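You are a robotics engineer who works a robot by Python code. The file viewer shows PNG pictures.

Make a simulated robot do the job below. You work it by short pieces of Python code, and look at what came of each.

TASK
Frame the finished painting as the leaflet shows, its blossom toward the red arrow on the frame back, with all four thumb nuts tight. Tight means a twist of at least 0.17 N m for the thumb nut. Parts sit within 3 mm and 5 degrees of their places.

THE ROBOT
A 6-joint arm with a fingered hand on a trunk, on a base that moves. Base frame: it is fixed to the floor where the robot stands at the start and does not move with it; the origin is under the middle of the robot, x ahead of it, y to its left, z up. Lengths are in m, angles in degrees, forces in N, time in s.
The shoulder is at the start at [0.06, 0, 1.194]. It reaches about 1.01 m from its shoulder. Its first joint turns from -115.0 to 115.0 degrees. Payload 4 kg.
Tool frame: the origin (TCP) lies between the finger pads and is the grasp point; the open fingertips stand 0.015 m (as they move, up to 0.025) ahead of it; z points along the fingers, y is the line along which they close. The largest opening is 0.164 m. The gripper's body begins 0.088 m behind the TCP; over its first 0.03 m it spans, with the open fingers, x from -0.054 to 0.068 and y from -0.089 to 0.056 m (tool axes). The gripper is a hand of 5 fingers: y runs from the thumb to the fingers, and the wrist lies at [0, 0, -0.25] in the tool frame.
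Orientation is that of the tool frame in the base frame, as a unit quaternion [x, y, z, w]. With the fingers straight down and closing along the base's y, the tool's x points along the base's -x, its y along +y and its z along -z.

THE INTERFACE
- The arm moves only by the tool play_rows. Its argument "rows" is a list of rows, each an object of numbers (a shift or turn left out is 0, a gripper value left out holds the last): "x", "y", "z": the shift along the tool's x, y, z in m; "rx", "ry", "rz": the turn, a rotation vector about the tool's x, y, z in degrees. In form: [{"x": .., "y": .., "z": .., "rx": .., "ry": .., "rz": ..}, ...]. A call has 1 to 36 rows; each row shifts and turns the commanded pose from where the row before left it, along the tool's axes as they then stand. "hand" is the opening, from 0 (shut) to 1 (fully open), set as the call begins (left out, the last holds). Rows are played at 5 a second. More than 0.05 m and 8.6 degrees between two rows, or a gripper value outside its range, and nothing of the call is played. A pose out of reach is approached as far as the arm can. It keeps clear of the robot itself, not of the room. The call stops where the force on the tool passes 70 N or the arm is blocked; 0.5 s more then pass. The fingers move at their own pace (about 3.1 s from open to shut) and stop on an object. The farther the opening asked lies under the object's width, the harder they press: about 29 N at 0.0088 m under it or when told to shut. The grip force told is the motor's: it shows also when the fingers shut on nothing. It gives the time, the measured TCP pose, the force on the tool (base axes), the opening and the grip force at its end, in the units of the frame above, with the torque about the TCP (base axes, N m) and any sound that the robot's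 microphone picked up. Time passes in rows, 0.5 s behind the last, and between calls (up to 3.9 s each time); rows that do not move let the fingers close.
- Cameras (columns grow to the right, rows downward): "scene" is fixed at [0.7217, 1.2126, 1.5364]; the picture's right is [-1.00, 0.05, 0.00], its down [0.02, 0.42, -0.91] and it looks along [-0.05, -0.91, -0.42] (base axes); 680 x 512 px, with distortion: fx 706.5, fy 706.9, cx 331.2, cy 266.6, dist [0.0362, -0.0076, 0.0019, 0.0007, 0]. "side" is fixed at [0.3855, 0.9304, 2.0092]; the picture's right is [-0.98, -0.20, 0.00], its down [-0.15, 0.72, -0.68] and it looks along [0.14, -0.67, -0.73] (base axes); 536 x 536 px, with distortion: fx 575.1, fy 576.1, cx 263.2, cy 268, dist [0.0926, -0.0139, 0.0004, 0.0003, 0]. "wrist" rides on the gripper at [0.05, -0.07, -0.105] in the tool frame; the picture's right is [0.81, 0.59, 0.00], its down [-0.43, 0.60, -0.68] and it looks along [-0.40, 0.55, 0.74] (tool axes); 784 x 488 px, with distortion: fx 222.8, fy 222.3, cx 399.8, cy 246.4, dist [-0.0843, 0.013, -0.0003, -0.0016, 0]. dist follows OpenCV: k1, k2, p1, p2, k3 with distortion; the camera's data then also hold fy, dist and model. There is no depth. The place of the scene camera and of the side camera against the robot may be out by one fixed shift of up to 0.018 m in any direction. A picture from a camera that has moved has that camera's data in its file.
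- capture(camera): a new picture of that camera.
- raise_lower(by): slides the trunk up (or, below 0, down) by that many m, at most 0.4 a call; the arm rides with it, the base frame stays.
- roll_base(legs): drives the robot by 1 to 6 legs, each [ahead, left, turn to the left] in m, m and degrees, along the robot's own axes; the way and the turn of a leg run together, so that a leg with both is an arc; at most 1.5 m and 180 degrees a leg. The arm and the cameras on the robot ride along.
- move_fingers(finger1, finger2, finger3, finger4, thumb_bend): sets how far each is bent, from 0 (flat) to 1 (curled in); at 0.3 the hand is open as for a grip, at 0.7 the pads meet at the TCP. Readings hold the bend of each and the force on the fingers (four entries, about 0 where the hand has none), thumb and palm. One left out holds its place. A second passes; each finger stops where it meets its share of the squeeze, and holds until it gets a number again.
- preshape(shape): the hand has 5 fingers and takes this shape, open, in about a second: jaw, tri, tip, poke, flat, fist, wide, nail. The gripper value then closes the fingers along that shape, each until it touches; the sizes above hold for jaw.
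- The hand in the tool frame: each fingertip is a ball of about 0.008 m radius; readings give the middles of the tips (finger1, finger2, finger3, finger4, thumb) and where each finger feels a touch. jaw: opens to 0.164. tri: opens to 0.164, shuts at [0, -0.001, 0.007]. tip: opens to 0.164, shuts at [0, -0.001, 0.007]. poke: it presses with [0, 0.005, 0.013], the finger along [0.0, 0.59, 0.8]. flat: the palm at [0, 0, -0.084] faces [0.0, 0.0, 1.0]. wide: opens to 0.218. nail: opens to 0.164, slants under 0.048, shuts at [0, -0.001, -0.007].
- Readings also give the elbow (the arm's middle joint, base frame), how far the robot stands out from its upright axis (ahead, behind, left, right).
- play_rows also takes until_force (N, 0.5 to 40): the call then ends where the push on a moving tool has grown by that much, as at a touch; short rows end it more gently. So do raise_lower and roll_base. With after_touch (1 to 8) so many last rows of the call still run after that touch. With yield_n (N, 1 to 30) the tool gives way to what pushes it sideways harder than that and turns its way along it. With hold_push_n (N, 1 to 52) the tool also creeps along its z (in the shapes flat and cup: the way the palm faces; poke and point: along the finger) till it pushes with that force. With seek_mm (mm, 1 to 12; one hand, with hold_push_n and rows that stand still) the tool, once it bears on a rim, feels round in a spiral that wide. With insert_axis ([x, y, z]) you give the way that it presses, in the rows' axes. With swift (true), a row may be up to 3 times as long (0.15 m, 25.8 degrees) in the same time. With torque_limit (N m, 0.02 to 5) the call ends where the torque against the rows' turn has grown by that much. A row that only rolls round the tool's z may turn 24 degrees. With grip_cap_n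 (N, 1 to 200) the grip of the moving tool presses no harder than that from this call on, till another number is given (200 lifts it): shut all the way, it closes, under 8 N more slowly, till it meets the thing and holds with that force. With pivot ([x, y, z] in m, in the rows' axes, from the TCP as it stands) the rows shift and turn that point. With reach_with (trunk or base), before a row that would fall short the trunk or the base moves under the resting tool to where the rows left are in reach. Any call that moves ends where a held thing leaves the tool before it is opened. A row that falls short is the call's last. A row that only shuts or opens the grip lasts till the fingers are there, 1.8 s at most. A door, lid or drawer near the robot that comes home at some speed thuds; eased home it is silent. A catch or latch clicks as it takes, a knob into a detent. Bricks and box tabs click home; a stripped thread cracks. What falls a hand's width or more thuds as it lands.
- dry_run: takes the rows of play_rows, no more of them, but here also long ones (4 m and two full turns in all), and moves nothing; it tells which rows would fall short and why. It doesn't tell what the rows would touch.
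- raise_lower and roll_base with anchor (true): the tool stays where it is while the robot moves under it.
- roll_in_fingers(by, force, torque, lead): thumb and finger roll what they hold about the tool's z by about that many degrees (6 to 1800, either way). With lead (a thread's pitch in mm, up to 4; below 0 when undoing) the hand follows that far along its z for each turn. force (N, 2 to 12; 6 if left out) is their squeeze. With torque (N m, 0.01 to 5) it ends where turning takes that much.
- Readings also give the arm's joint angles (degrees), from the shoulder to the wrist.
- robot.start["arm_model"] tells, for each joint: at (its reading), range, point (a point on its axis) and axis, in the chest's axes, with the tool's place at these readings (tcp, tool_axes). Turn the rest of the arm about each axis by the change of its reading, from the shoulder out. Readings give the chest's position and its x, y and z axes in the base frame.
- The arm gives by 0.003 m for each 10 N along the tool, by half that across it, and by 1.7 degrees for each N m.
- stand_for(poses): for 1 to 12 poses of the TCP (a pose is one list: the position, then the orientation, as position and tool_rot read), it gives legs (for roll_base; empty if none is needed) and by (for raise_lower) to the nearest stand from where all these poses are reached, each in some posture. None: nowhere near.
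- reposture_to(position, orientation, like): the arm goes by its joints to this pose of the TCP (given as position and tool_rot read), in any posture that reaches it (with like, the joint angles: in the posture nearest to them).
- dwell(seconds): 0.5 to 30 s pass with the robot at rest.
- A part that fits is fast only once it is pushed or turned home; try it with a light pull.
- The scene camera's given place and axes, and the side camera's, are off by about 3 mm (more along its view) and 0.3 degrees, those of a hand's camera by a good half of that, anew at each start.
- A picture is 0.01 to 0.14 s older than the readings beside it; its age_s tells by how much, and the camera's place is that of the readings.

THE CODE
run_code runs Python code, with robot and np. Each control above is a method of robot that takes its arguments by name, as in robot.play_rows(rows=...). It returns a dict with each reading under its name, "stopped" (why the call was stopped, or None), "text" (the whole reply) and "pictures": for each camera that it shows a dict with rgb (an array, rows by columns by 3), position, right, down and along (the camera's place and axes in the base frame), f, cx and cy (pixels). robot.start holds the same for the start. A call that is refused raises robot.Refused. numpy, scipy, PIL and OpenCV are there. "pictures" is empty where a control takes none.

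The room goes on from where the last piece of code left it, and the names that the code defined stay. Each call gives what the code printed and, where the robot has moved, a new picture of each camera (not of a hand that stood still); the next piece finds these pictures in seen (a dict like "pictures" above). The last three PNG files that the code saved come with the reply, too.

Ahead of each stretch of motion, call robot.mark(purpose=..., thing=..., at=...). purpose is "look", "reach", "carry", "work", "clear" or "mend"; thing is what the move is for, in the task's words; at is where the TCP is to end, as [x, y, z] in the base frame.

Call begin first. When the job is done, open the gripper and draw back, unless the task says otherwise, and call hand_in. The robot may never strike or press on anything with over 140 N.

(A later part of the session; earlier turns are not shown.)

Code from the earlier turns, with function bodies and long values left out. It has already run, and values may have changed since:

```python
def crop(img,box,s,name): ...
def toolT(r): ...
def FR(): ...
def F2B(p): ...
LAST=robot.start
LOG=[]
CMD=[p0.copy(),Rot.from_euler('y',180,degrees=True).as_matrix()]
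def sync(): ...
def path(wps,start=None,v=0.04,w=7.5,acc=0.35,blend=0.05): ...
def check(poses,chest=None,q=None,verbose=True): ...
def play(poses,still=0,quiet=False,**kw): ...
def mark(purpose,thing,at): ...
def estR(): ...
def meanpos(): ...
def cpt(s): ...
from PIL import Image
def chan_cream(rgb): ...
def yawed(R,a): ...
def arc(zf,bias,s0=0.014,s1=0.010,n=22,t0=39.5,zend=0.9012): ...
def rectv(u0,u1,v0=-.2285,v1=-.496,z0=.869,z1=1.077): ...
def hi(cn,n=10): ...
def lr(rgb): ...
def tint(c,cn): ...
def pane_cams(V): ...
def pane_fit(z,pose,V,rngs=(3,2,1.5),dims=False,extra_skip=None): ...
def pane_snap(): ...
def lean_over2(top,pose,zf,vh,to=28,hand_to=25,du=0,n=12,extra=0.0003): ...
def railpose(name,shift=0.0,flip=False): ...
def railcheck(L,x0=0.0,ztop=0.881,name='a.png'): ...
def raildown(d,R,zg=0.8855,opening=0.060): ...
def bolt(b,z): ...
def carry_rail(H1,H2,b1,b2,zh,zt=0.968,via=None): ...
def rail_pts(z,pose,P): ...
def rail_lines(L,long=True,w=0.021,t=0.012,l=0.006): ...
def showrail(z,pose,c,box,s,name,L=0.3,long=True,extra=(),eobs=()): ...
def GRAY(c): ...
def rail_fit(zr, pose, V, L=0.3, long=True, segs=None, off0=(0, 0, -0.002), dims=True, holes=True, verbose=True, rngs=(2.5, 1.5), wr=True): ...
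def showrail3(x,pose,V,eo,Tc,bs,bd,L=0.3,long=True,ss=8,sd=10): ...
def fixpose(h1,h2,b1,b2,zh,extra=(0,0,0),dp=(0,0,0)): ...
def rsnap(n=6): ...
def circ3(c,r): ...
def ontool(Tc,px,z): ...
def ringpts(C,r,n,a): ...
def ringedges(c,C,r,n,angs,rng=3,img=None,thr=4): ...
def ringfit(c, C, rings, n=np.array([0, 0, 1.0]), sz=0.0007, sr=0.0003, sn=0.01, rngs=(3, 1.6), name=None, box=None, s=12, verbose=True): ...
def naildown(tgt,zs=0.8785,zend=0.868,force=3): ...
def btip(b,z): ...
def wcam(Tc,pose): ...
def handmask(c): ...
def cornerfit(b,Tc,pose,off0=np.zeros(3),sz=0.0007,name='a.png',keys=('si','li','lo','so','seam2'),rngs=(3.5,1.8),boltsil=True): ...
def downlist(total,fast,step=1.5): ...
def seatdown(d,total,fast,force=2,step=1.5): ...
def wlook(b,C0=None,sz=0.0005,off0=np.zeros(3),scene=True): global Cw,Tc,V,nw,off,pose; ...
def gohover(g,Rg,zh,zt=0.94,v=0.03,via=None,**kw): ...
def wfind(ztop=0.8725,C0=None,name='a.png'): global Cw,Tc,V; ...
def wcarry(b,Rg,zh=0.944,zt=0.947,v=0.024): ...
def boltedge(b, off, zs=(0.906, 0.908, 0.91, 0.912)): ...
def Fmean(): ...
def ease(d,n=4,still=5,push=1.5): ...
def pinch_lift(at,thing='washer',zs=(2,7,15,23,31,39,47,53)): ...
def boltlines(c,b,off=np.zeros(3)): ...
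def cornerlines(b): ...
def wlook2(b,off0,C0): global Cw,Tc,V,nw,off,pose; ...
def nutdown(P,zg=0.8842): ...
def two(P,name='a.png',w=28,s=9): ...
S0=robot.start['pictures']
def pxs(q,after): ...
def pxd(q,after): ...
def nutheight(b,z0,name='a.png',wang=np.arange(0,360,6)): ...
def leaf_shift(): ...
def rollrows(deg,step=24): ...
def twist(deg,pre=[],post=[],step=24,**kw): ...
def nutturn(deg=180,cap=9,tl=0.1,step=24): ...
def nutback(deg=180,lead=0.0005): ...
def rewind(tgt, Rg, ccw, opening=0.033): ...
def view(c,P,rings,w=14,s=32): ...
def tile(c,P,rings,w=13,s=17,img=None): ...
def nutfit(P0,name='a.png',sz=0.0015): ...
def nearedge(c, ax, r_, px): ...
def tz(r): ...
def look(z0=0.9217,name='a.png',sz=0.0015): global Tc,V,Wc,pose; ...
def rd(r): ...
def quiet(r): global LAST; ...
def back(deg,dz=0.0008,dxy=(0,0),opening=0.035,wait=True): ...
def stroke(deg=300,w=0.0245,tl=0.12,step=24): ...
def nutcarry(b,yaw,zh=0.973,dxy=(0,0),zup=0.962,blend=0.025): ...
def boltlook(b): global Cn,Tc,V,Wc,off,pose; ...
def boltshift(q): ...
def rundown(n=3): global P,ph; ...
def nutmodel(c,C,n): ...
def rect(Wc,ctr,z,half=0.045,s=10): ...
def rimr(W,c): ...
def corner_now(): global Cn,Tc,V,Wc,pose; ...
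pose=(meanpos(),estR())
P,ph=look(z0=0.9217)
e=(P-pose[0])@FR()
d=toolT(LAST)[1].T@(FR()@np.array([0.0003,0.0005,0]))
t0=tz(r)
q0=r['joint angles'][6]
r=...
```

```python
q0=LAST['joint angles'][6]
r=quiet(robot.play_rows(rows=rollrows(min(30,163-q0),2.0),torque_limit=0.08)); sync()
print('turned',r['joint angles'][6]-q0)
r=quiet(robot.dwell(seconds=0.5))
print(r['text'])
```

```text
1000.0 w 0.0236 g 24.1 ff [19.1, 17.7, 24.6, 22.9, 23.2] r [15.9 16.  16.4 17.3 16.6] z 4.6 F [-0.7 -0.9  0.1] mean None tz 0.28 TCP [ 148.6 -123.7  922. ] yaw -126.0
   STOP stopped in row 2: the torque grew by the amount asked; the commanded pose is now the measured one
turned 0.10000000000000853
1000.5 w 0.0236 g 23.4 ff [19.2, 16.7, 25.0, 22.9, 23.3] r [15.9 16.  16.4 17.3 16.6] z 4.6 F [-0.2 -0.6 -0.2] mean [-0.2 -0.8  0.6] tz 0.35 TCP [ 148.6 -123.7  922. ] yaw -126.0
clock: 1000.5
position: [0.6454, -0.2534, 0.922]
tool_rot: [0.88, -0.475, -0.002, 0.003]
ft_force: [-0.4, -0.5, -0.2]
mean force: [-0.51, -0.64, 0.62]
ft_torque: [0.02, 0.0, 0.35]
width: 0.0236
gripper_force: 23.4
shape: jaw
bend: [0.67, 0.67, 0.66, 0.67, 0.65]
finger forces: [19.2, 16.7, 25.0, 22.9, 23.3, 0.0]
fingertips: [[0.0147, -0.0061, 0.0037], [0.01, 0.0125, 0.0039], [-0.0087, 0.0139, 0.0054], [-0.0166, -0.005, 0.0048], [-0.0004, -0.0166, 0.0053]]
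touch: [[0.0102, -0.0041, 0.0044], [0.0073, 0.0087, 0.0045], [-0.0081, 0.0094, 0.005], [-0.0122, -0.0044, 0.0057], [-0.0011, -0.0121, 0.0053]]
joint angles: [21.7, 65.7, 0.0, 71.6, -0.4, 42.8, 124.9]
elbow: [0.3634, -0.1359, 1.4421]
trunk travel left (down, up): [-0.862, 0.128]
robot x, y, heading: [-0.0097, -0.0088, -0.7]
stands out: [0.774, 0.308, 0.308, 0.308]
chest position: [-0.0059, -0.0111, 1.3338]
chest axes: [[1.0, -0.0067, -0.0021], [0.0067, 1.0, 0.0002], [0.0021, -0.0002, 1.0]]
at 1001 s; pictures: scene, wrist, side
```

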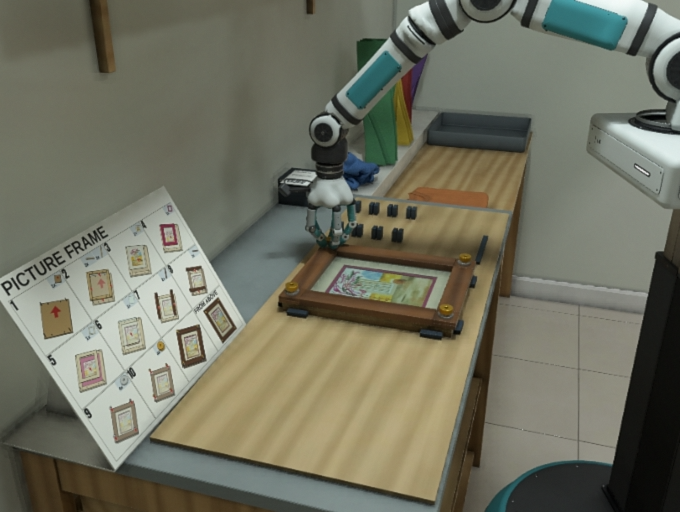

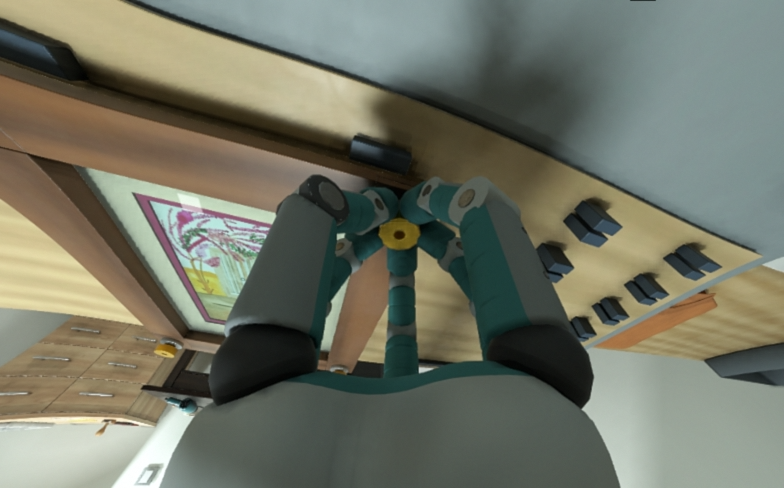

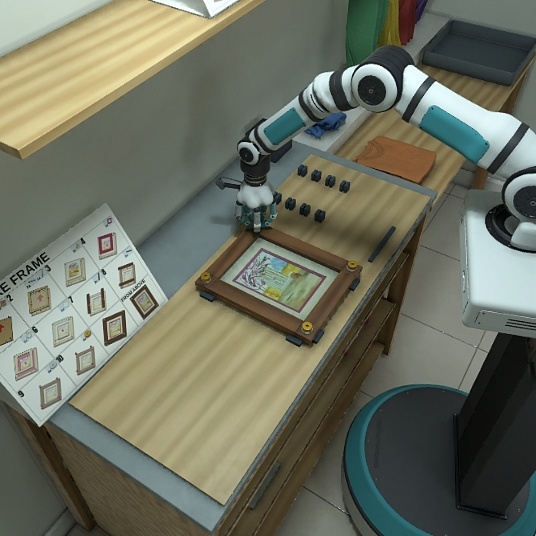

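```python
CMD[0]=meanpos(); CMD[1]=estR()
end=F2B(np.array([-0.02,-0.07,1.10]))
mark('clear','thumb nut',end)
up=CMD[0].copy(); up[2]=1.03
ps=[(CMD[0].copy(),CMD[1].copy())]*2+path([(up,CMD[1]),(end,CMD[1])],v=0.03,acc=0.2,blend=0.05)
Q,E=check(ps); assert E.max()<0.05
r=play(ps,hand=0.06/0.164)
V=rsnap(10)
Image.fromarray((255*(V['wrist']['rgb']/255.)**0.8).astype(np.uint8)).resize((1568,976),Image.BICUBIC).save('a.png')
two(F2B(np.array([0,0,0.9])),'b.png',w=115,s=4)
leaf_shift()
```

```text
ik: maxerr 0.000 min [ 16.  25.   0.  72.  -0.  40. 125.] max [ 22.  66.   0. 115.  -0.  48. 131.] step [1. 5. 0. 6. 0. 2. 1.] n 16
t 1006.1 stop None | F-frame [ -19.1  -67.8 1096.9] yaw -126.46 z [-0.0051 -0.0074 -1.    ] | err [ 0.9  2.2 -3.1] [-0.13  0.04 -0.53] 
   f [ 0.6 -0.2 -0.5] tq [-0.015 -0.016  0.   ] w 0.0597 g 0.0 ff [0.0, 0.0, 0.1, 0.0, 0.0, 0.1] q [15.4, 25.4, 0.0, 115.0, -0.5, 39.7, 131.8]
   > joints allow a turn about the tool's z of: [40.0, -300.0]
leaflet shift u,v mm [-1.5 29.6] turn -1.33 res 0.1
at 1006 s; pictures: scene, wrist, side, a.png, b.png
```

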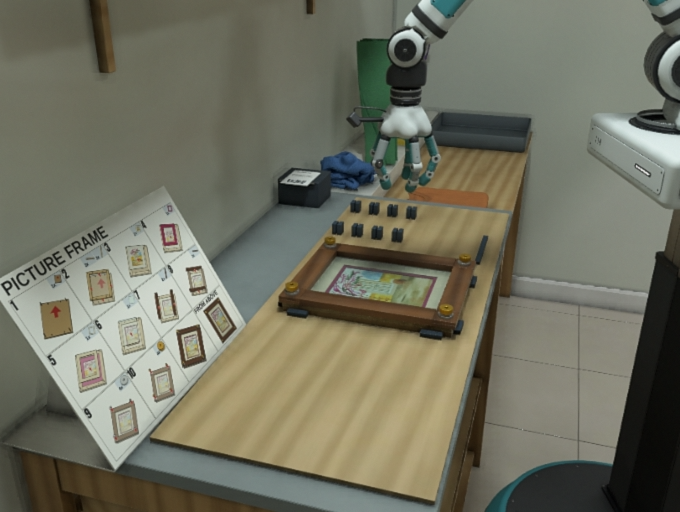

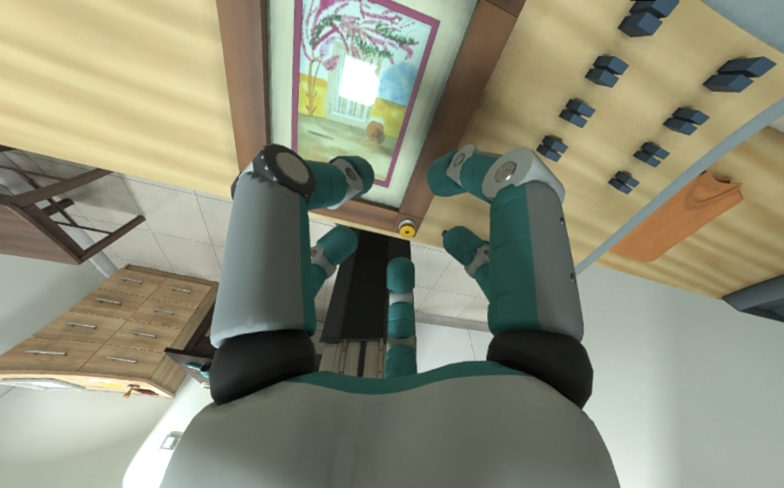

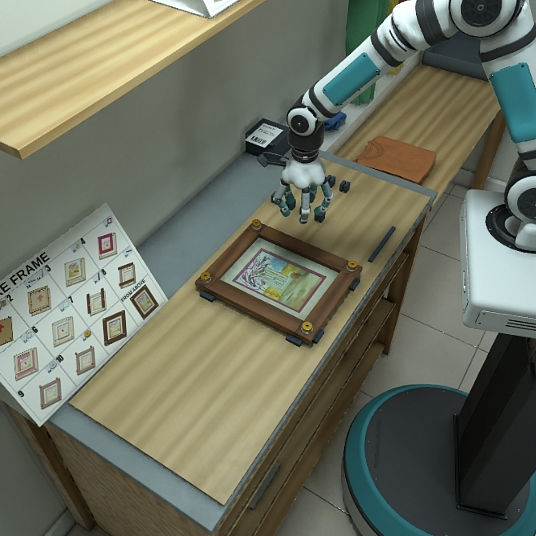

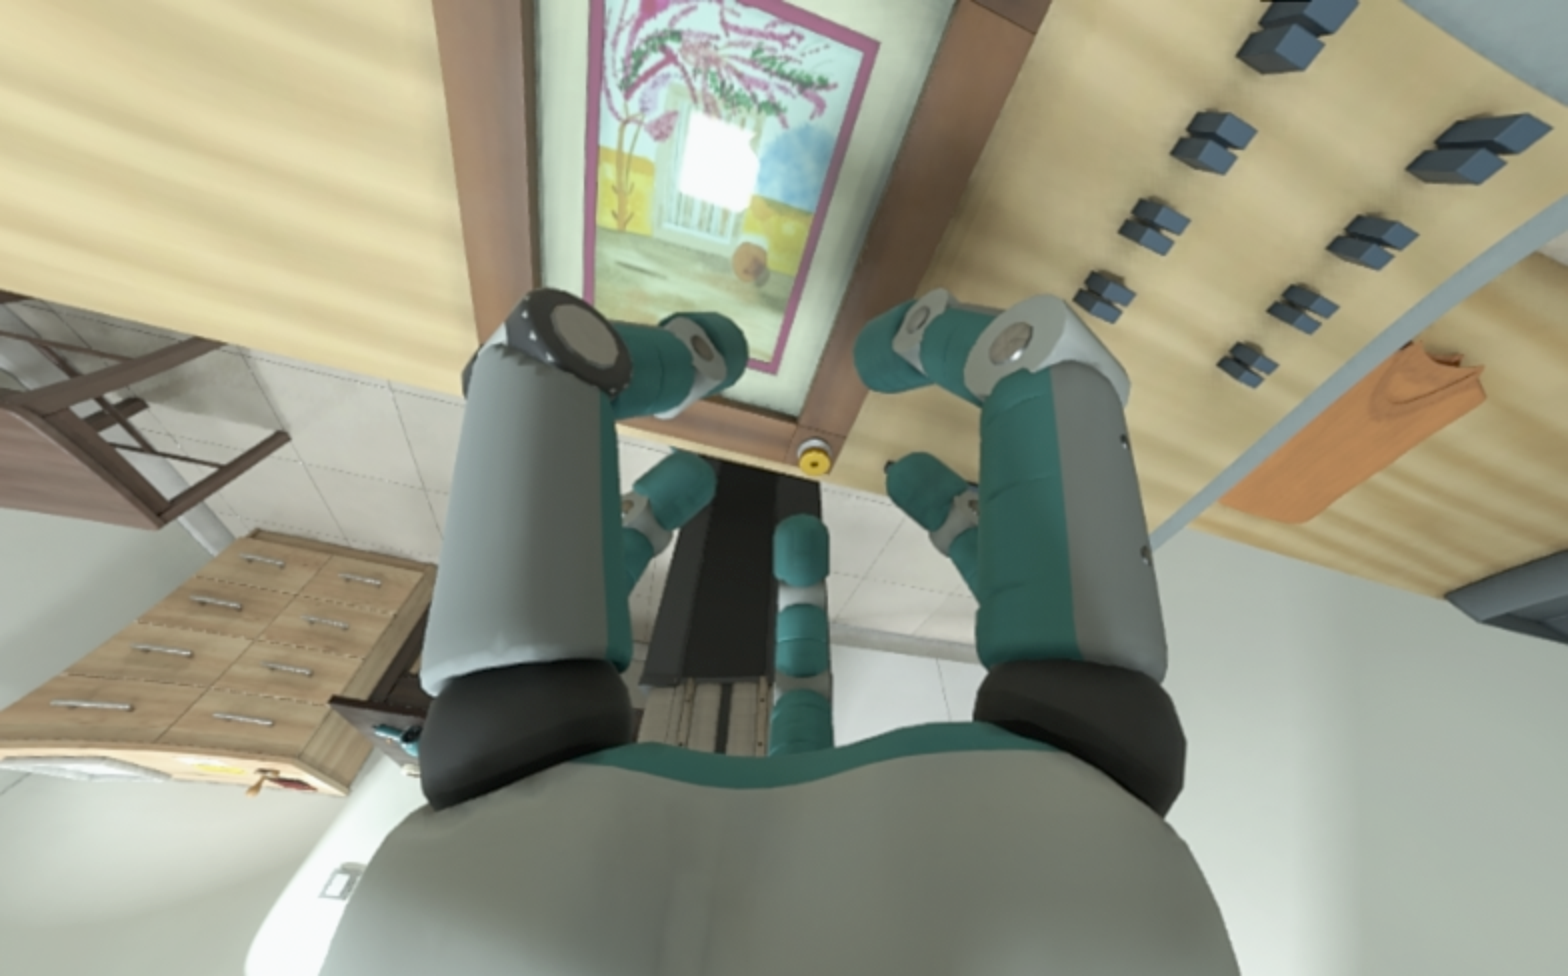

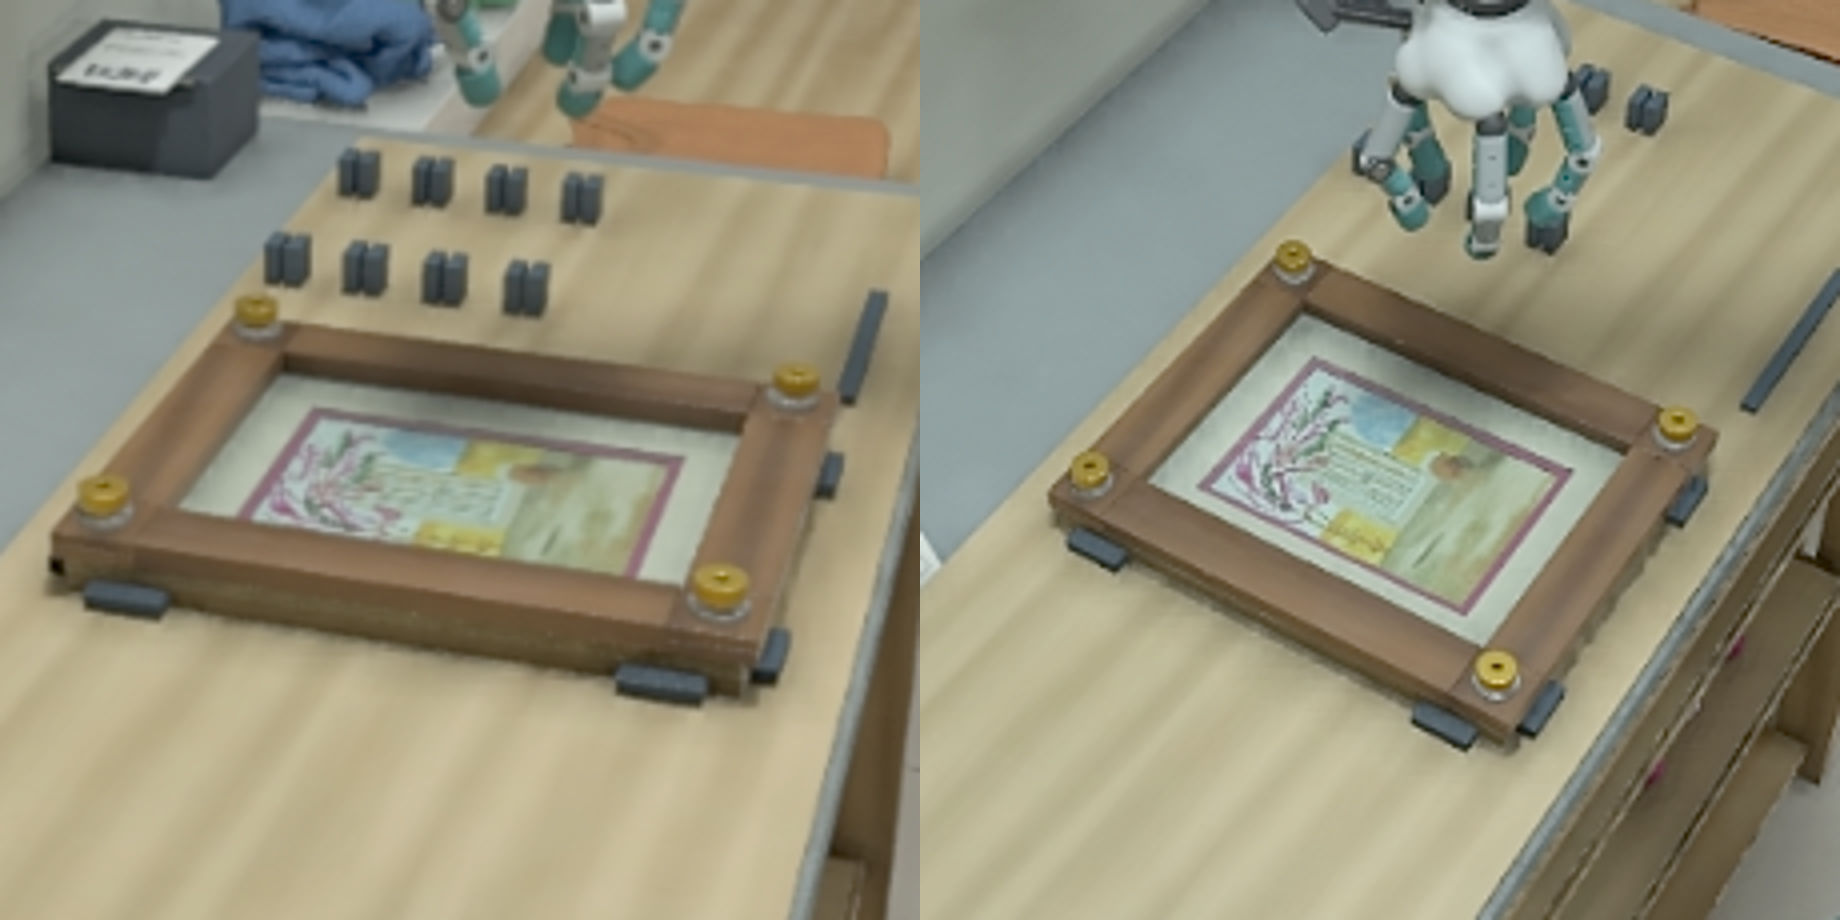

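```python
A=S0['scene']['rgb'].astype(np.uint8); B=V['scene']['rgb'].astype(np.uint8)
A2=S0['side']['rgb'].astype(np.uint8); B2=V['side']['rgb'].astype(np.uint8)
Image.fromarray(np.hstack([A,B])).resize((1904,717),Image.BICUBIC).save('a.png')
Image.fromarray(np.hstack([A2,B2])).resize((1715,858),Image.BICUBIC).save('b.png')
crop(B,(0,180,255,480),5,'c.png')
print([l for L in LOG for l in L['text'].split('\n') if ('sound' in l or 'heard' in l)])
print('max force',max(np.linalg.norm(L['ft_force']) for L in LOG if 'ft_force' in L))
```

```text
[]
max force 13.100381673829203
at 1006 s; pictures: a.png, b.png, c.png
```

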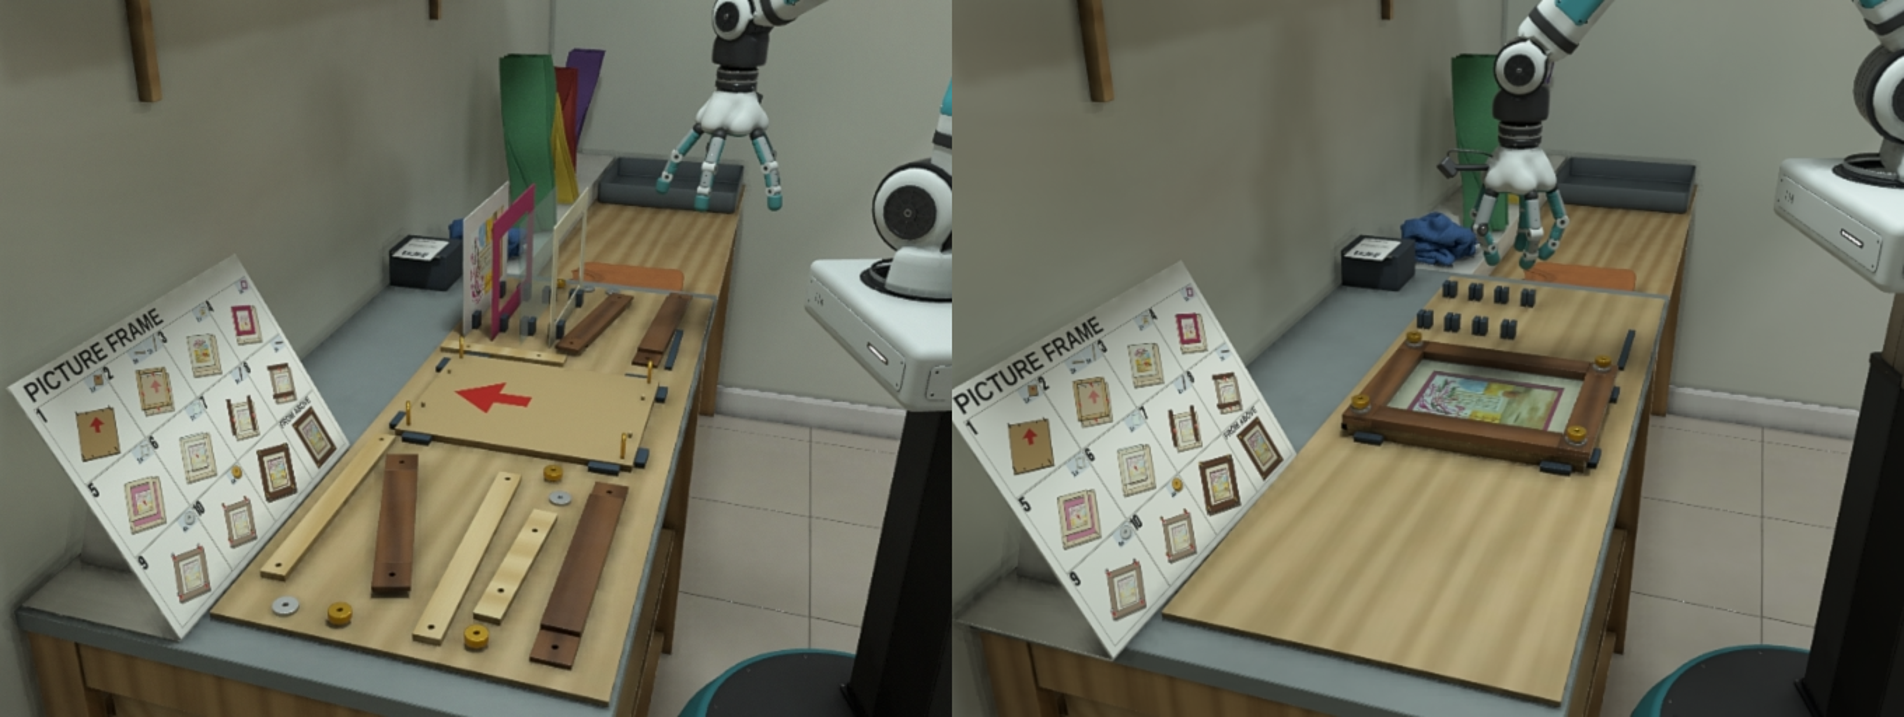

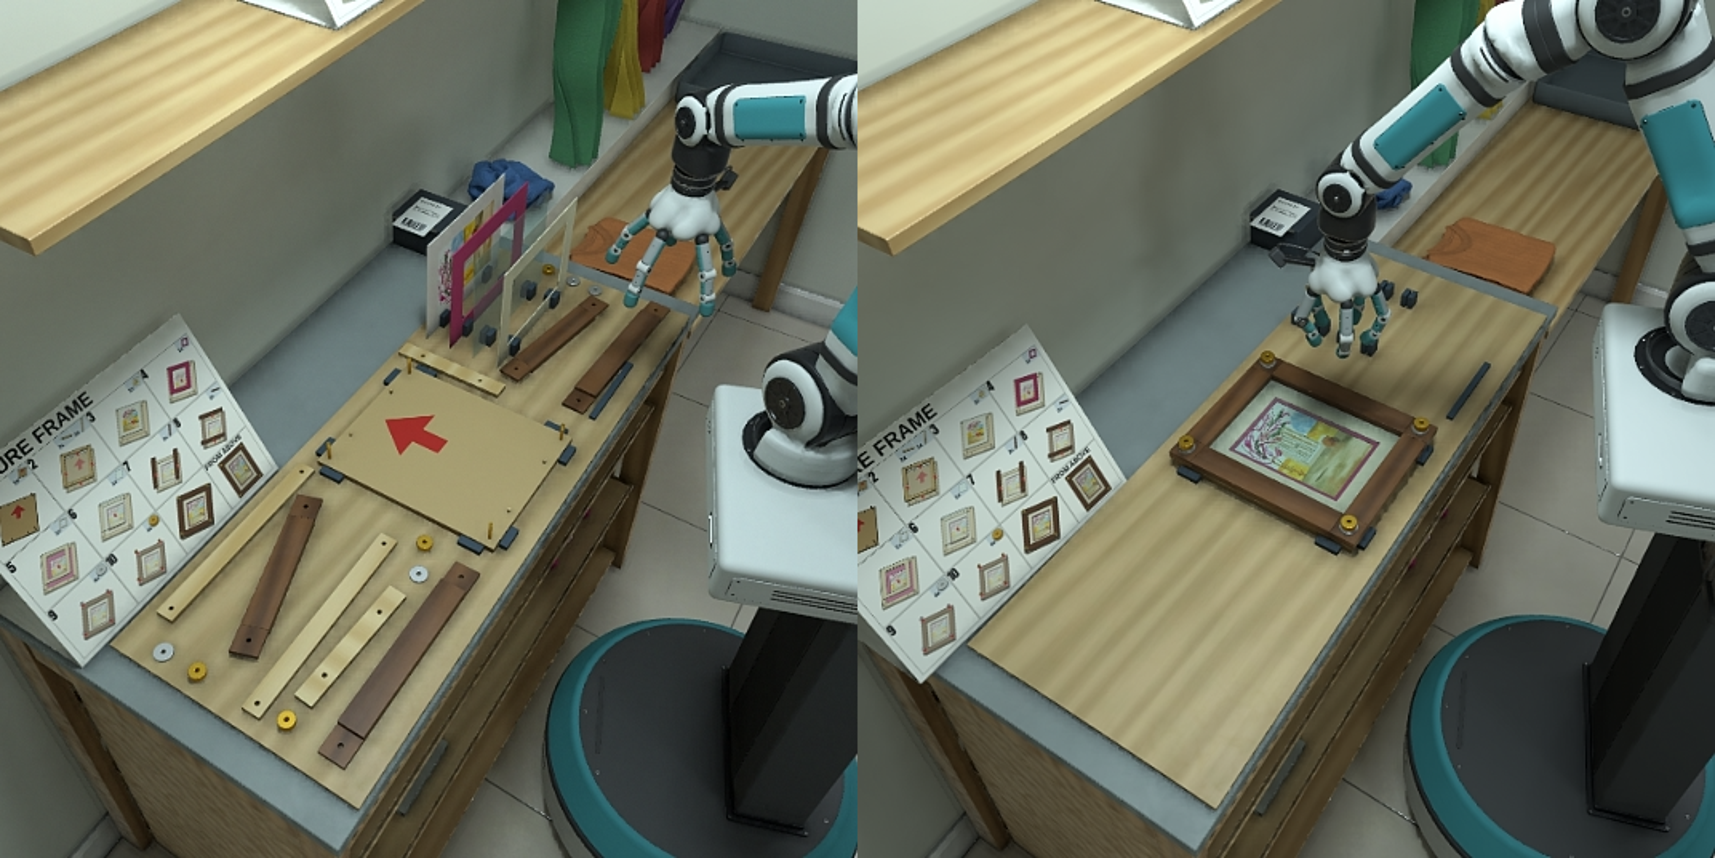

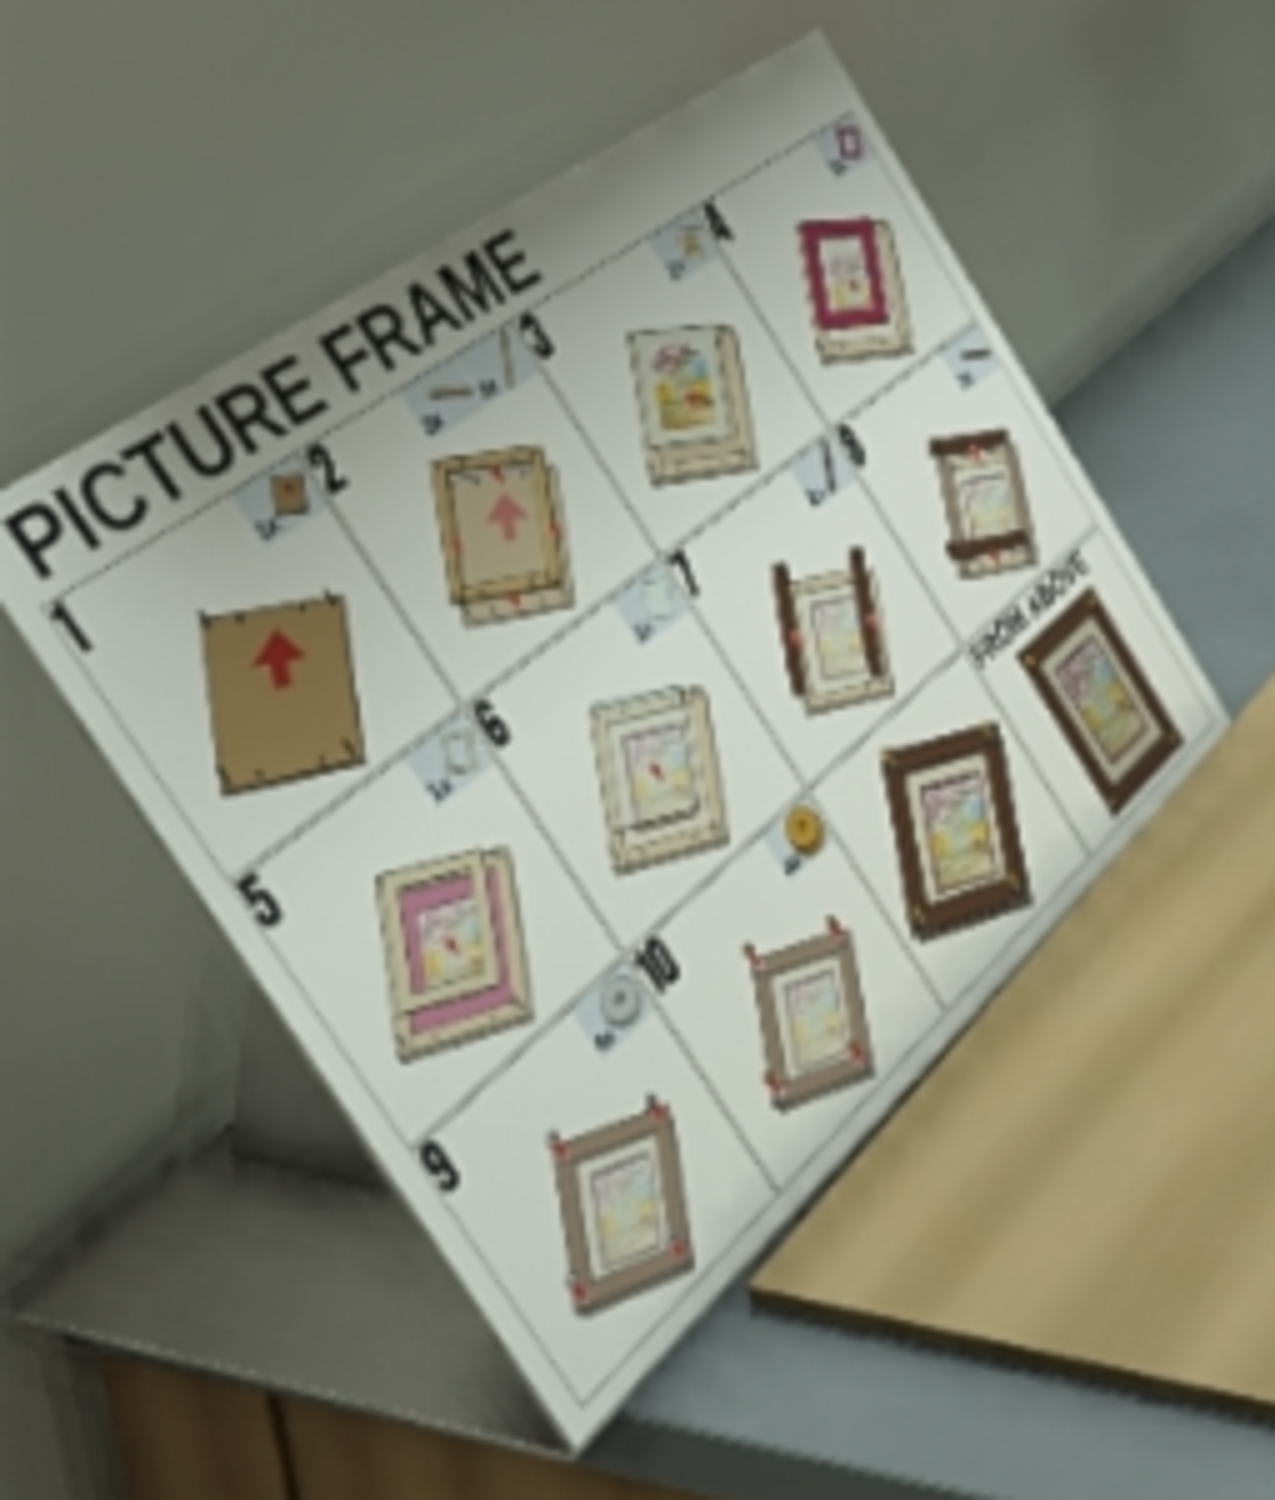

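Request:
hand_in()

```text
Handed in.
```

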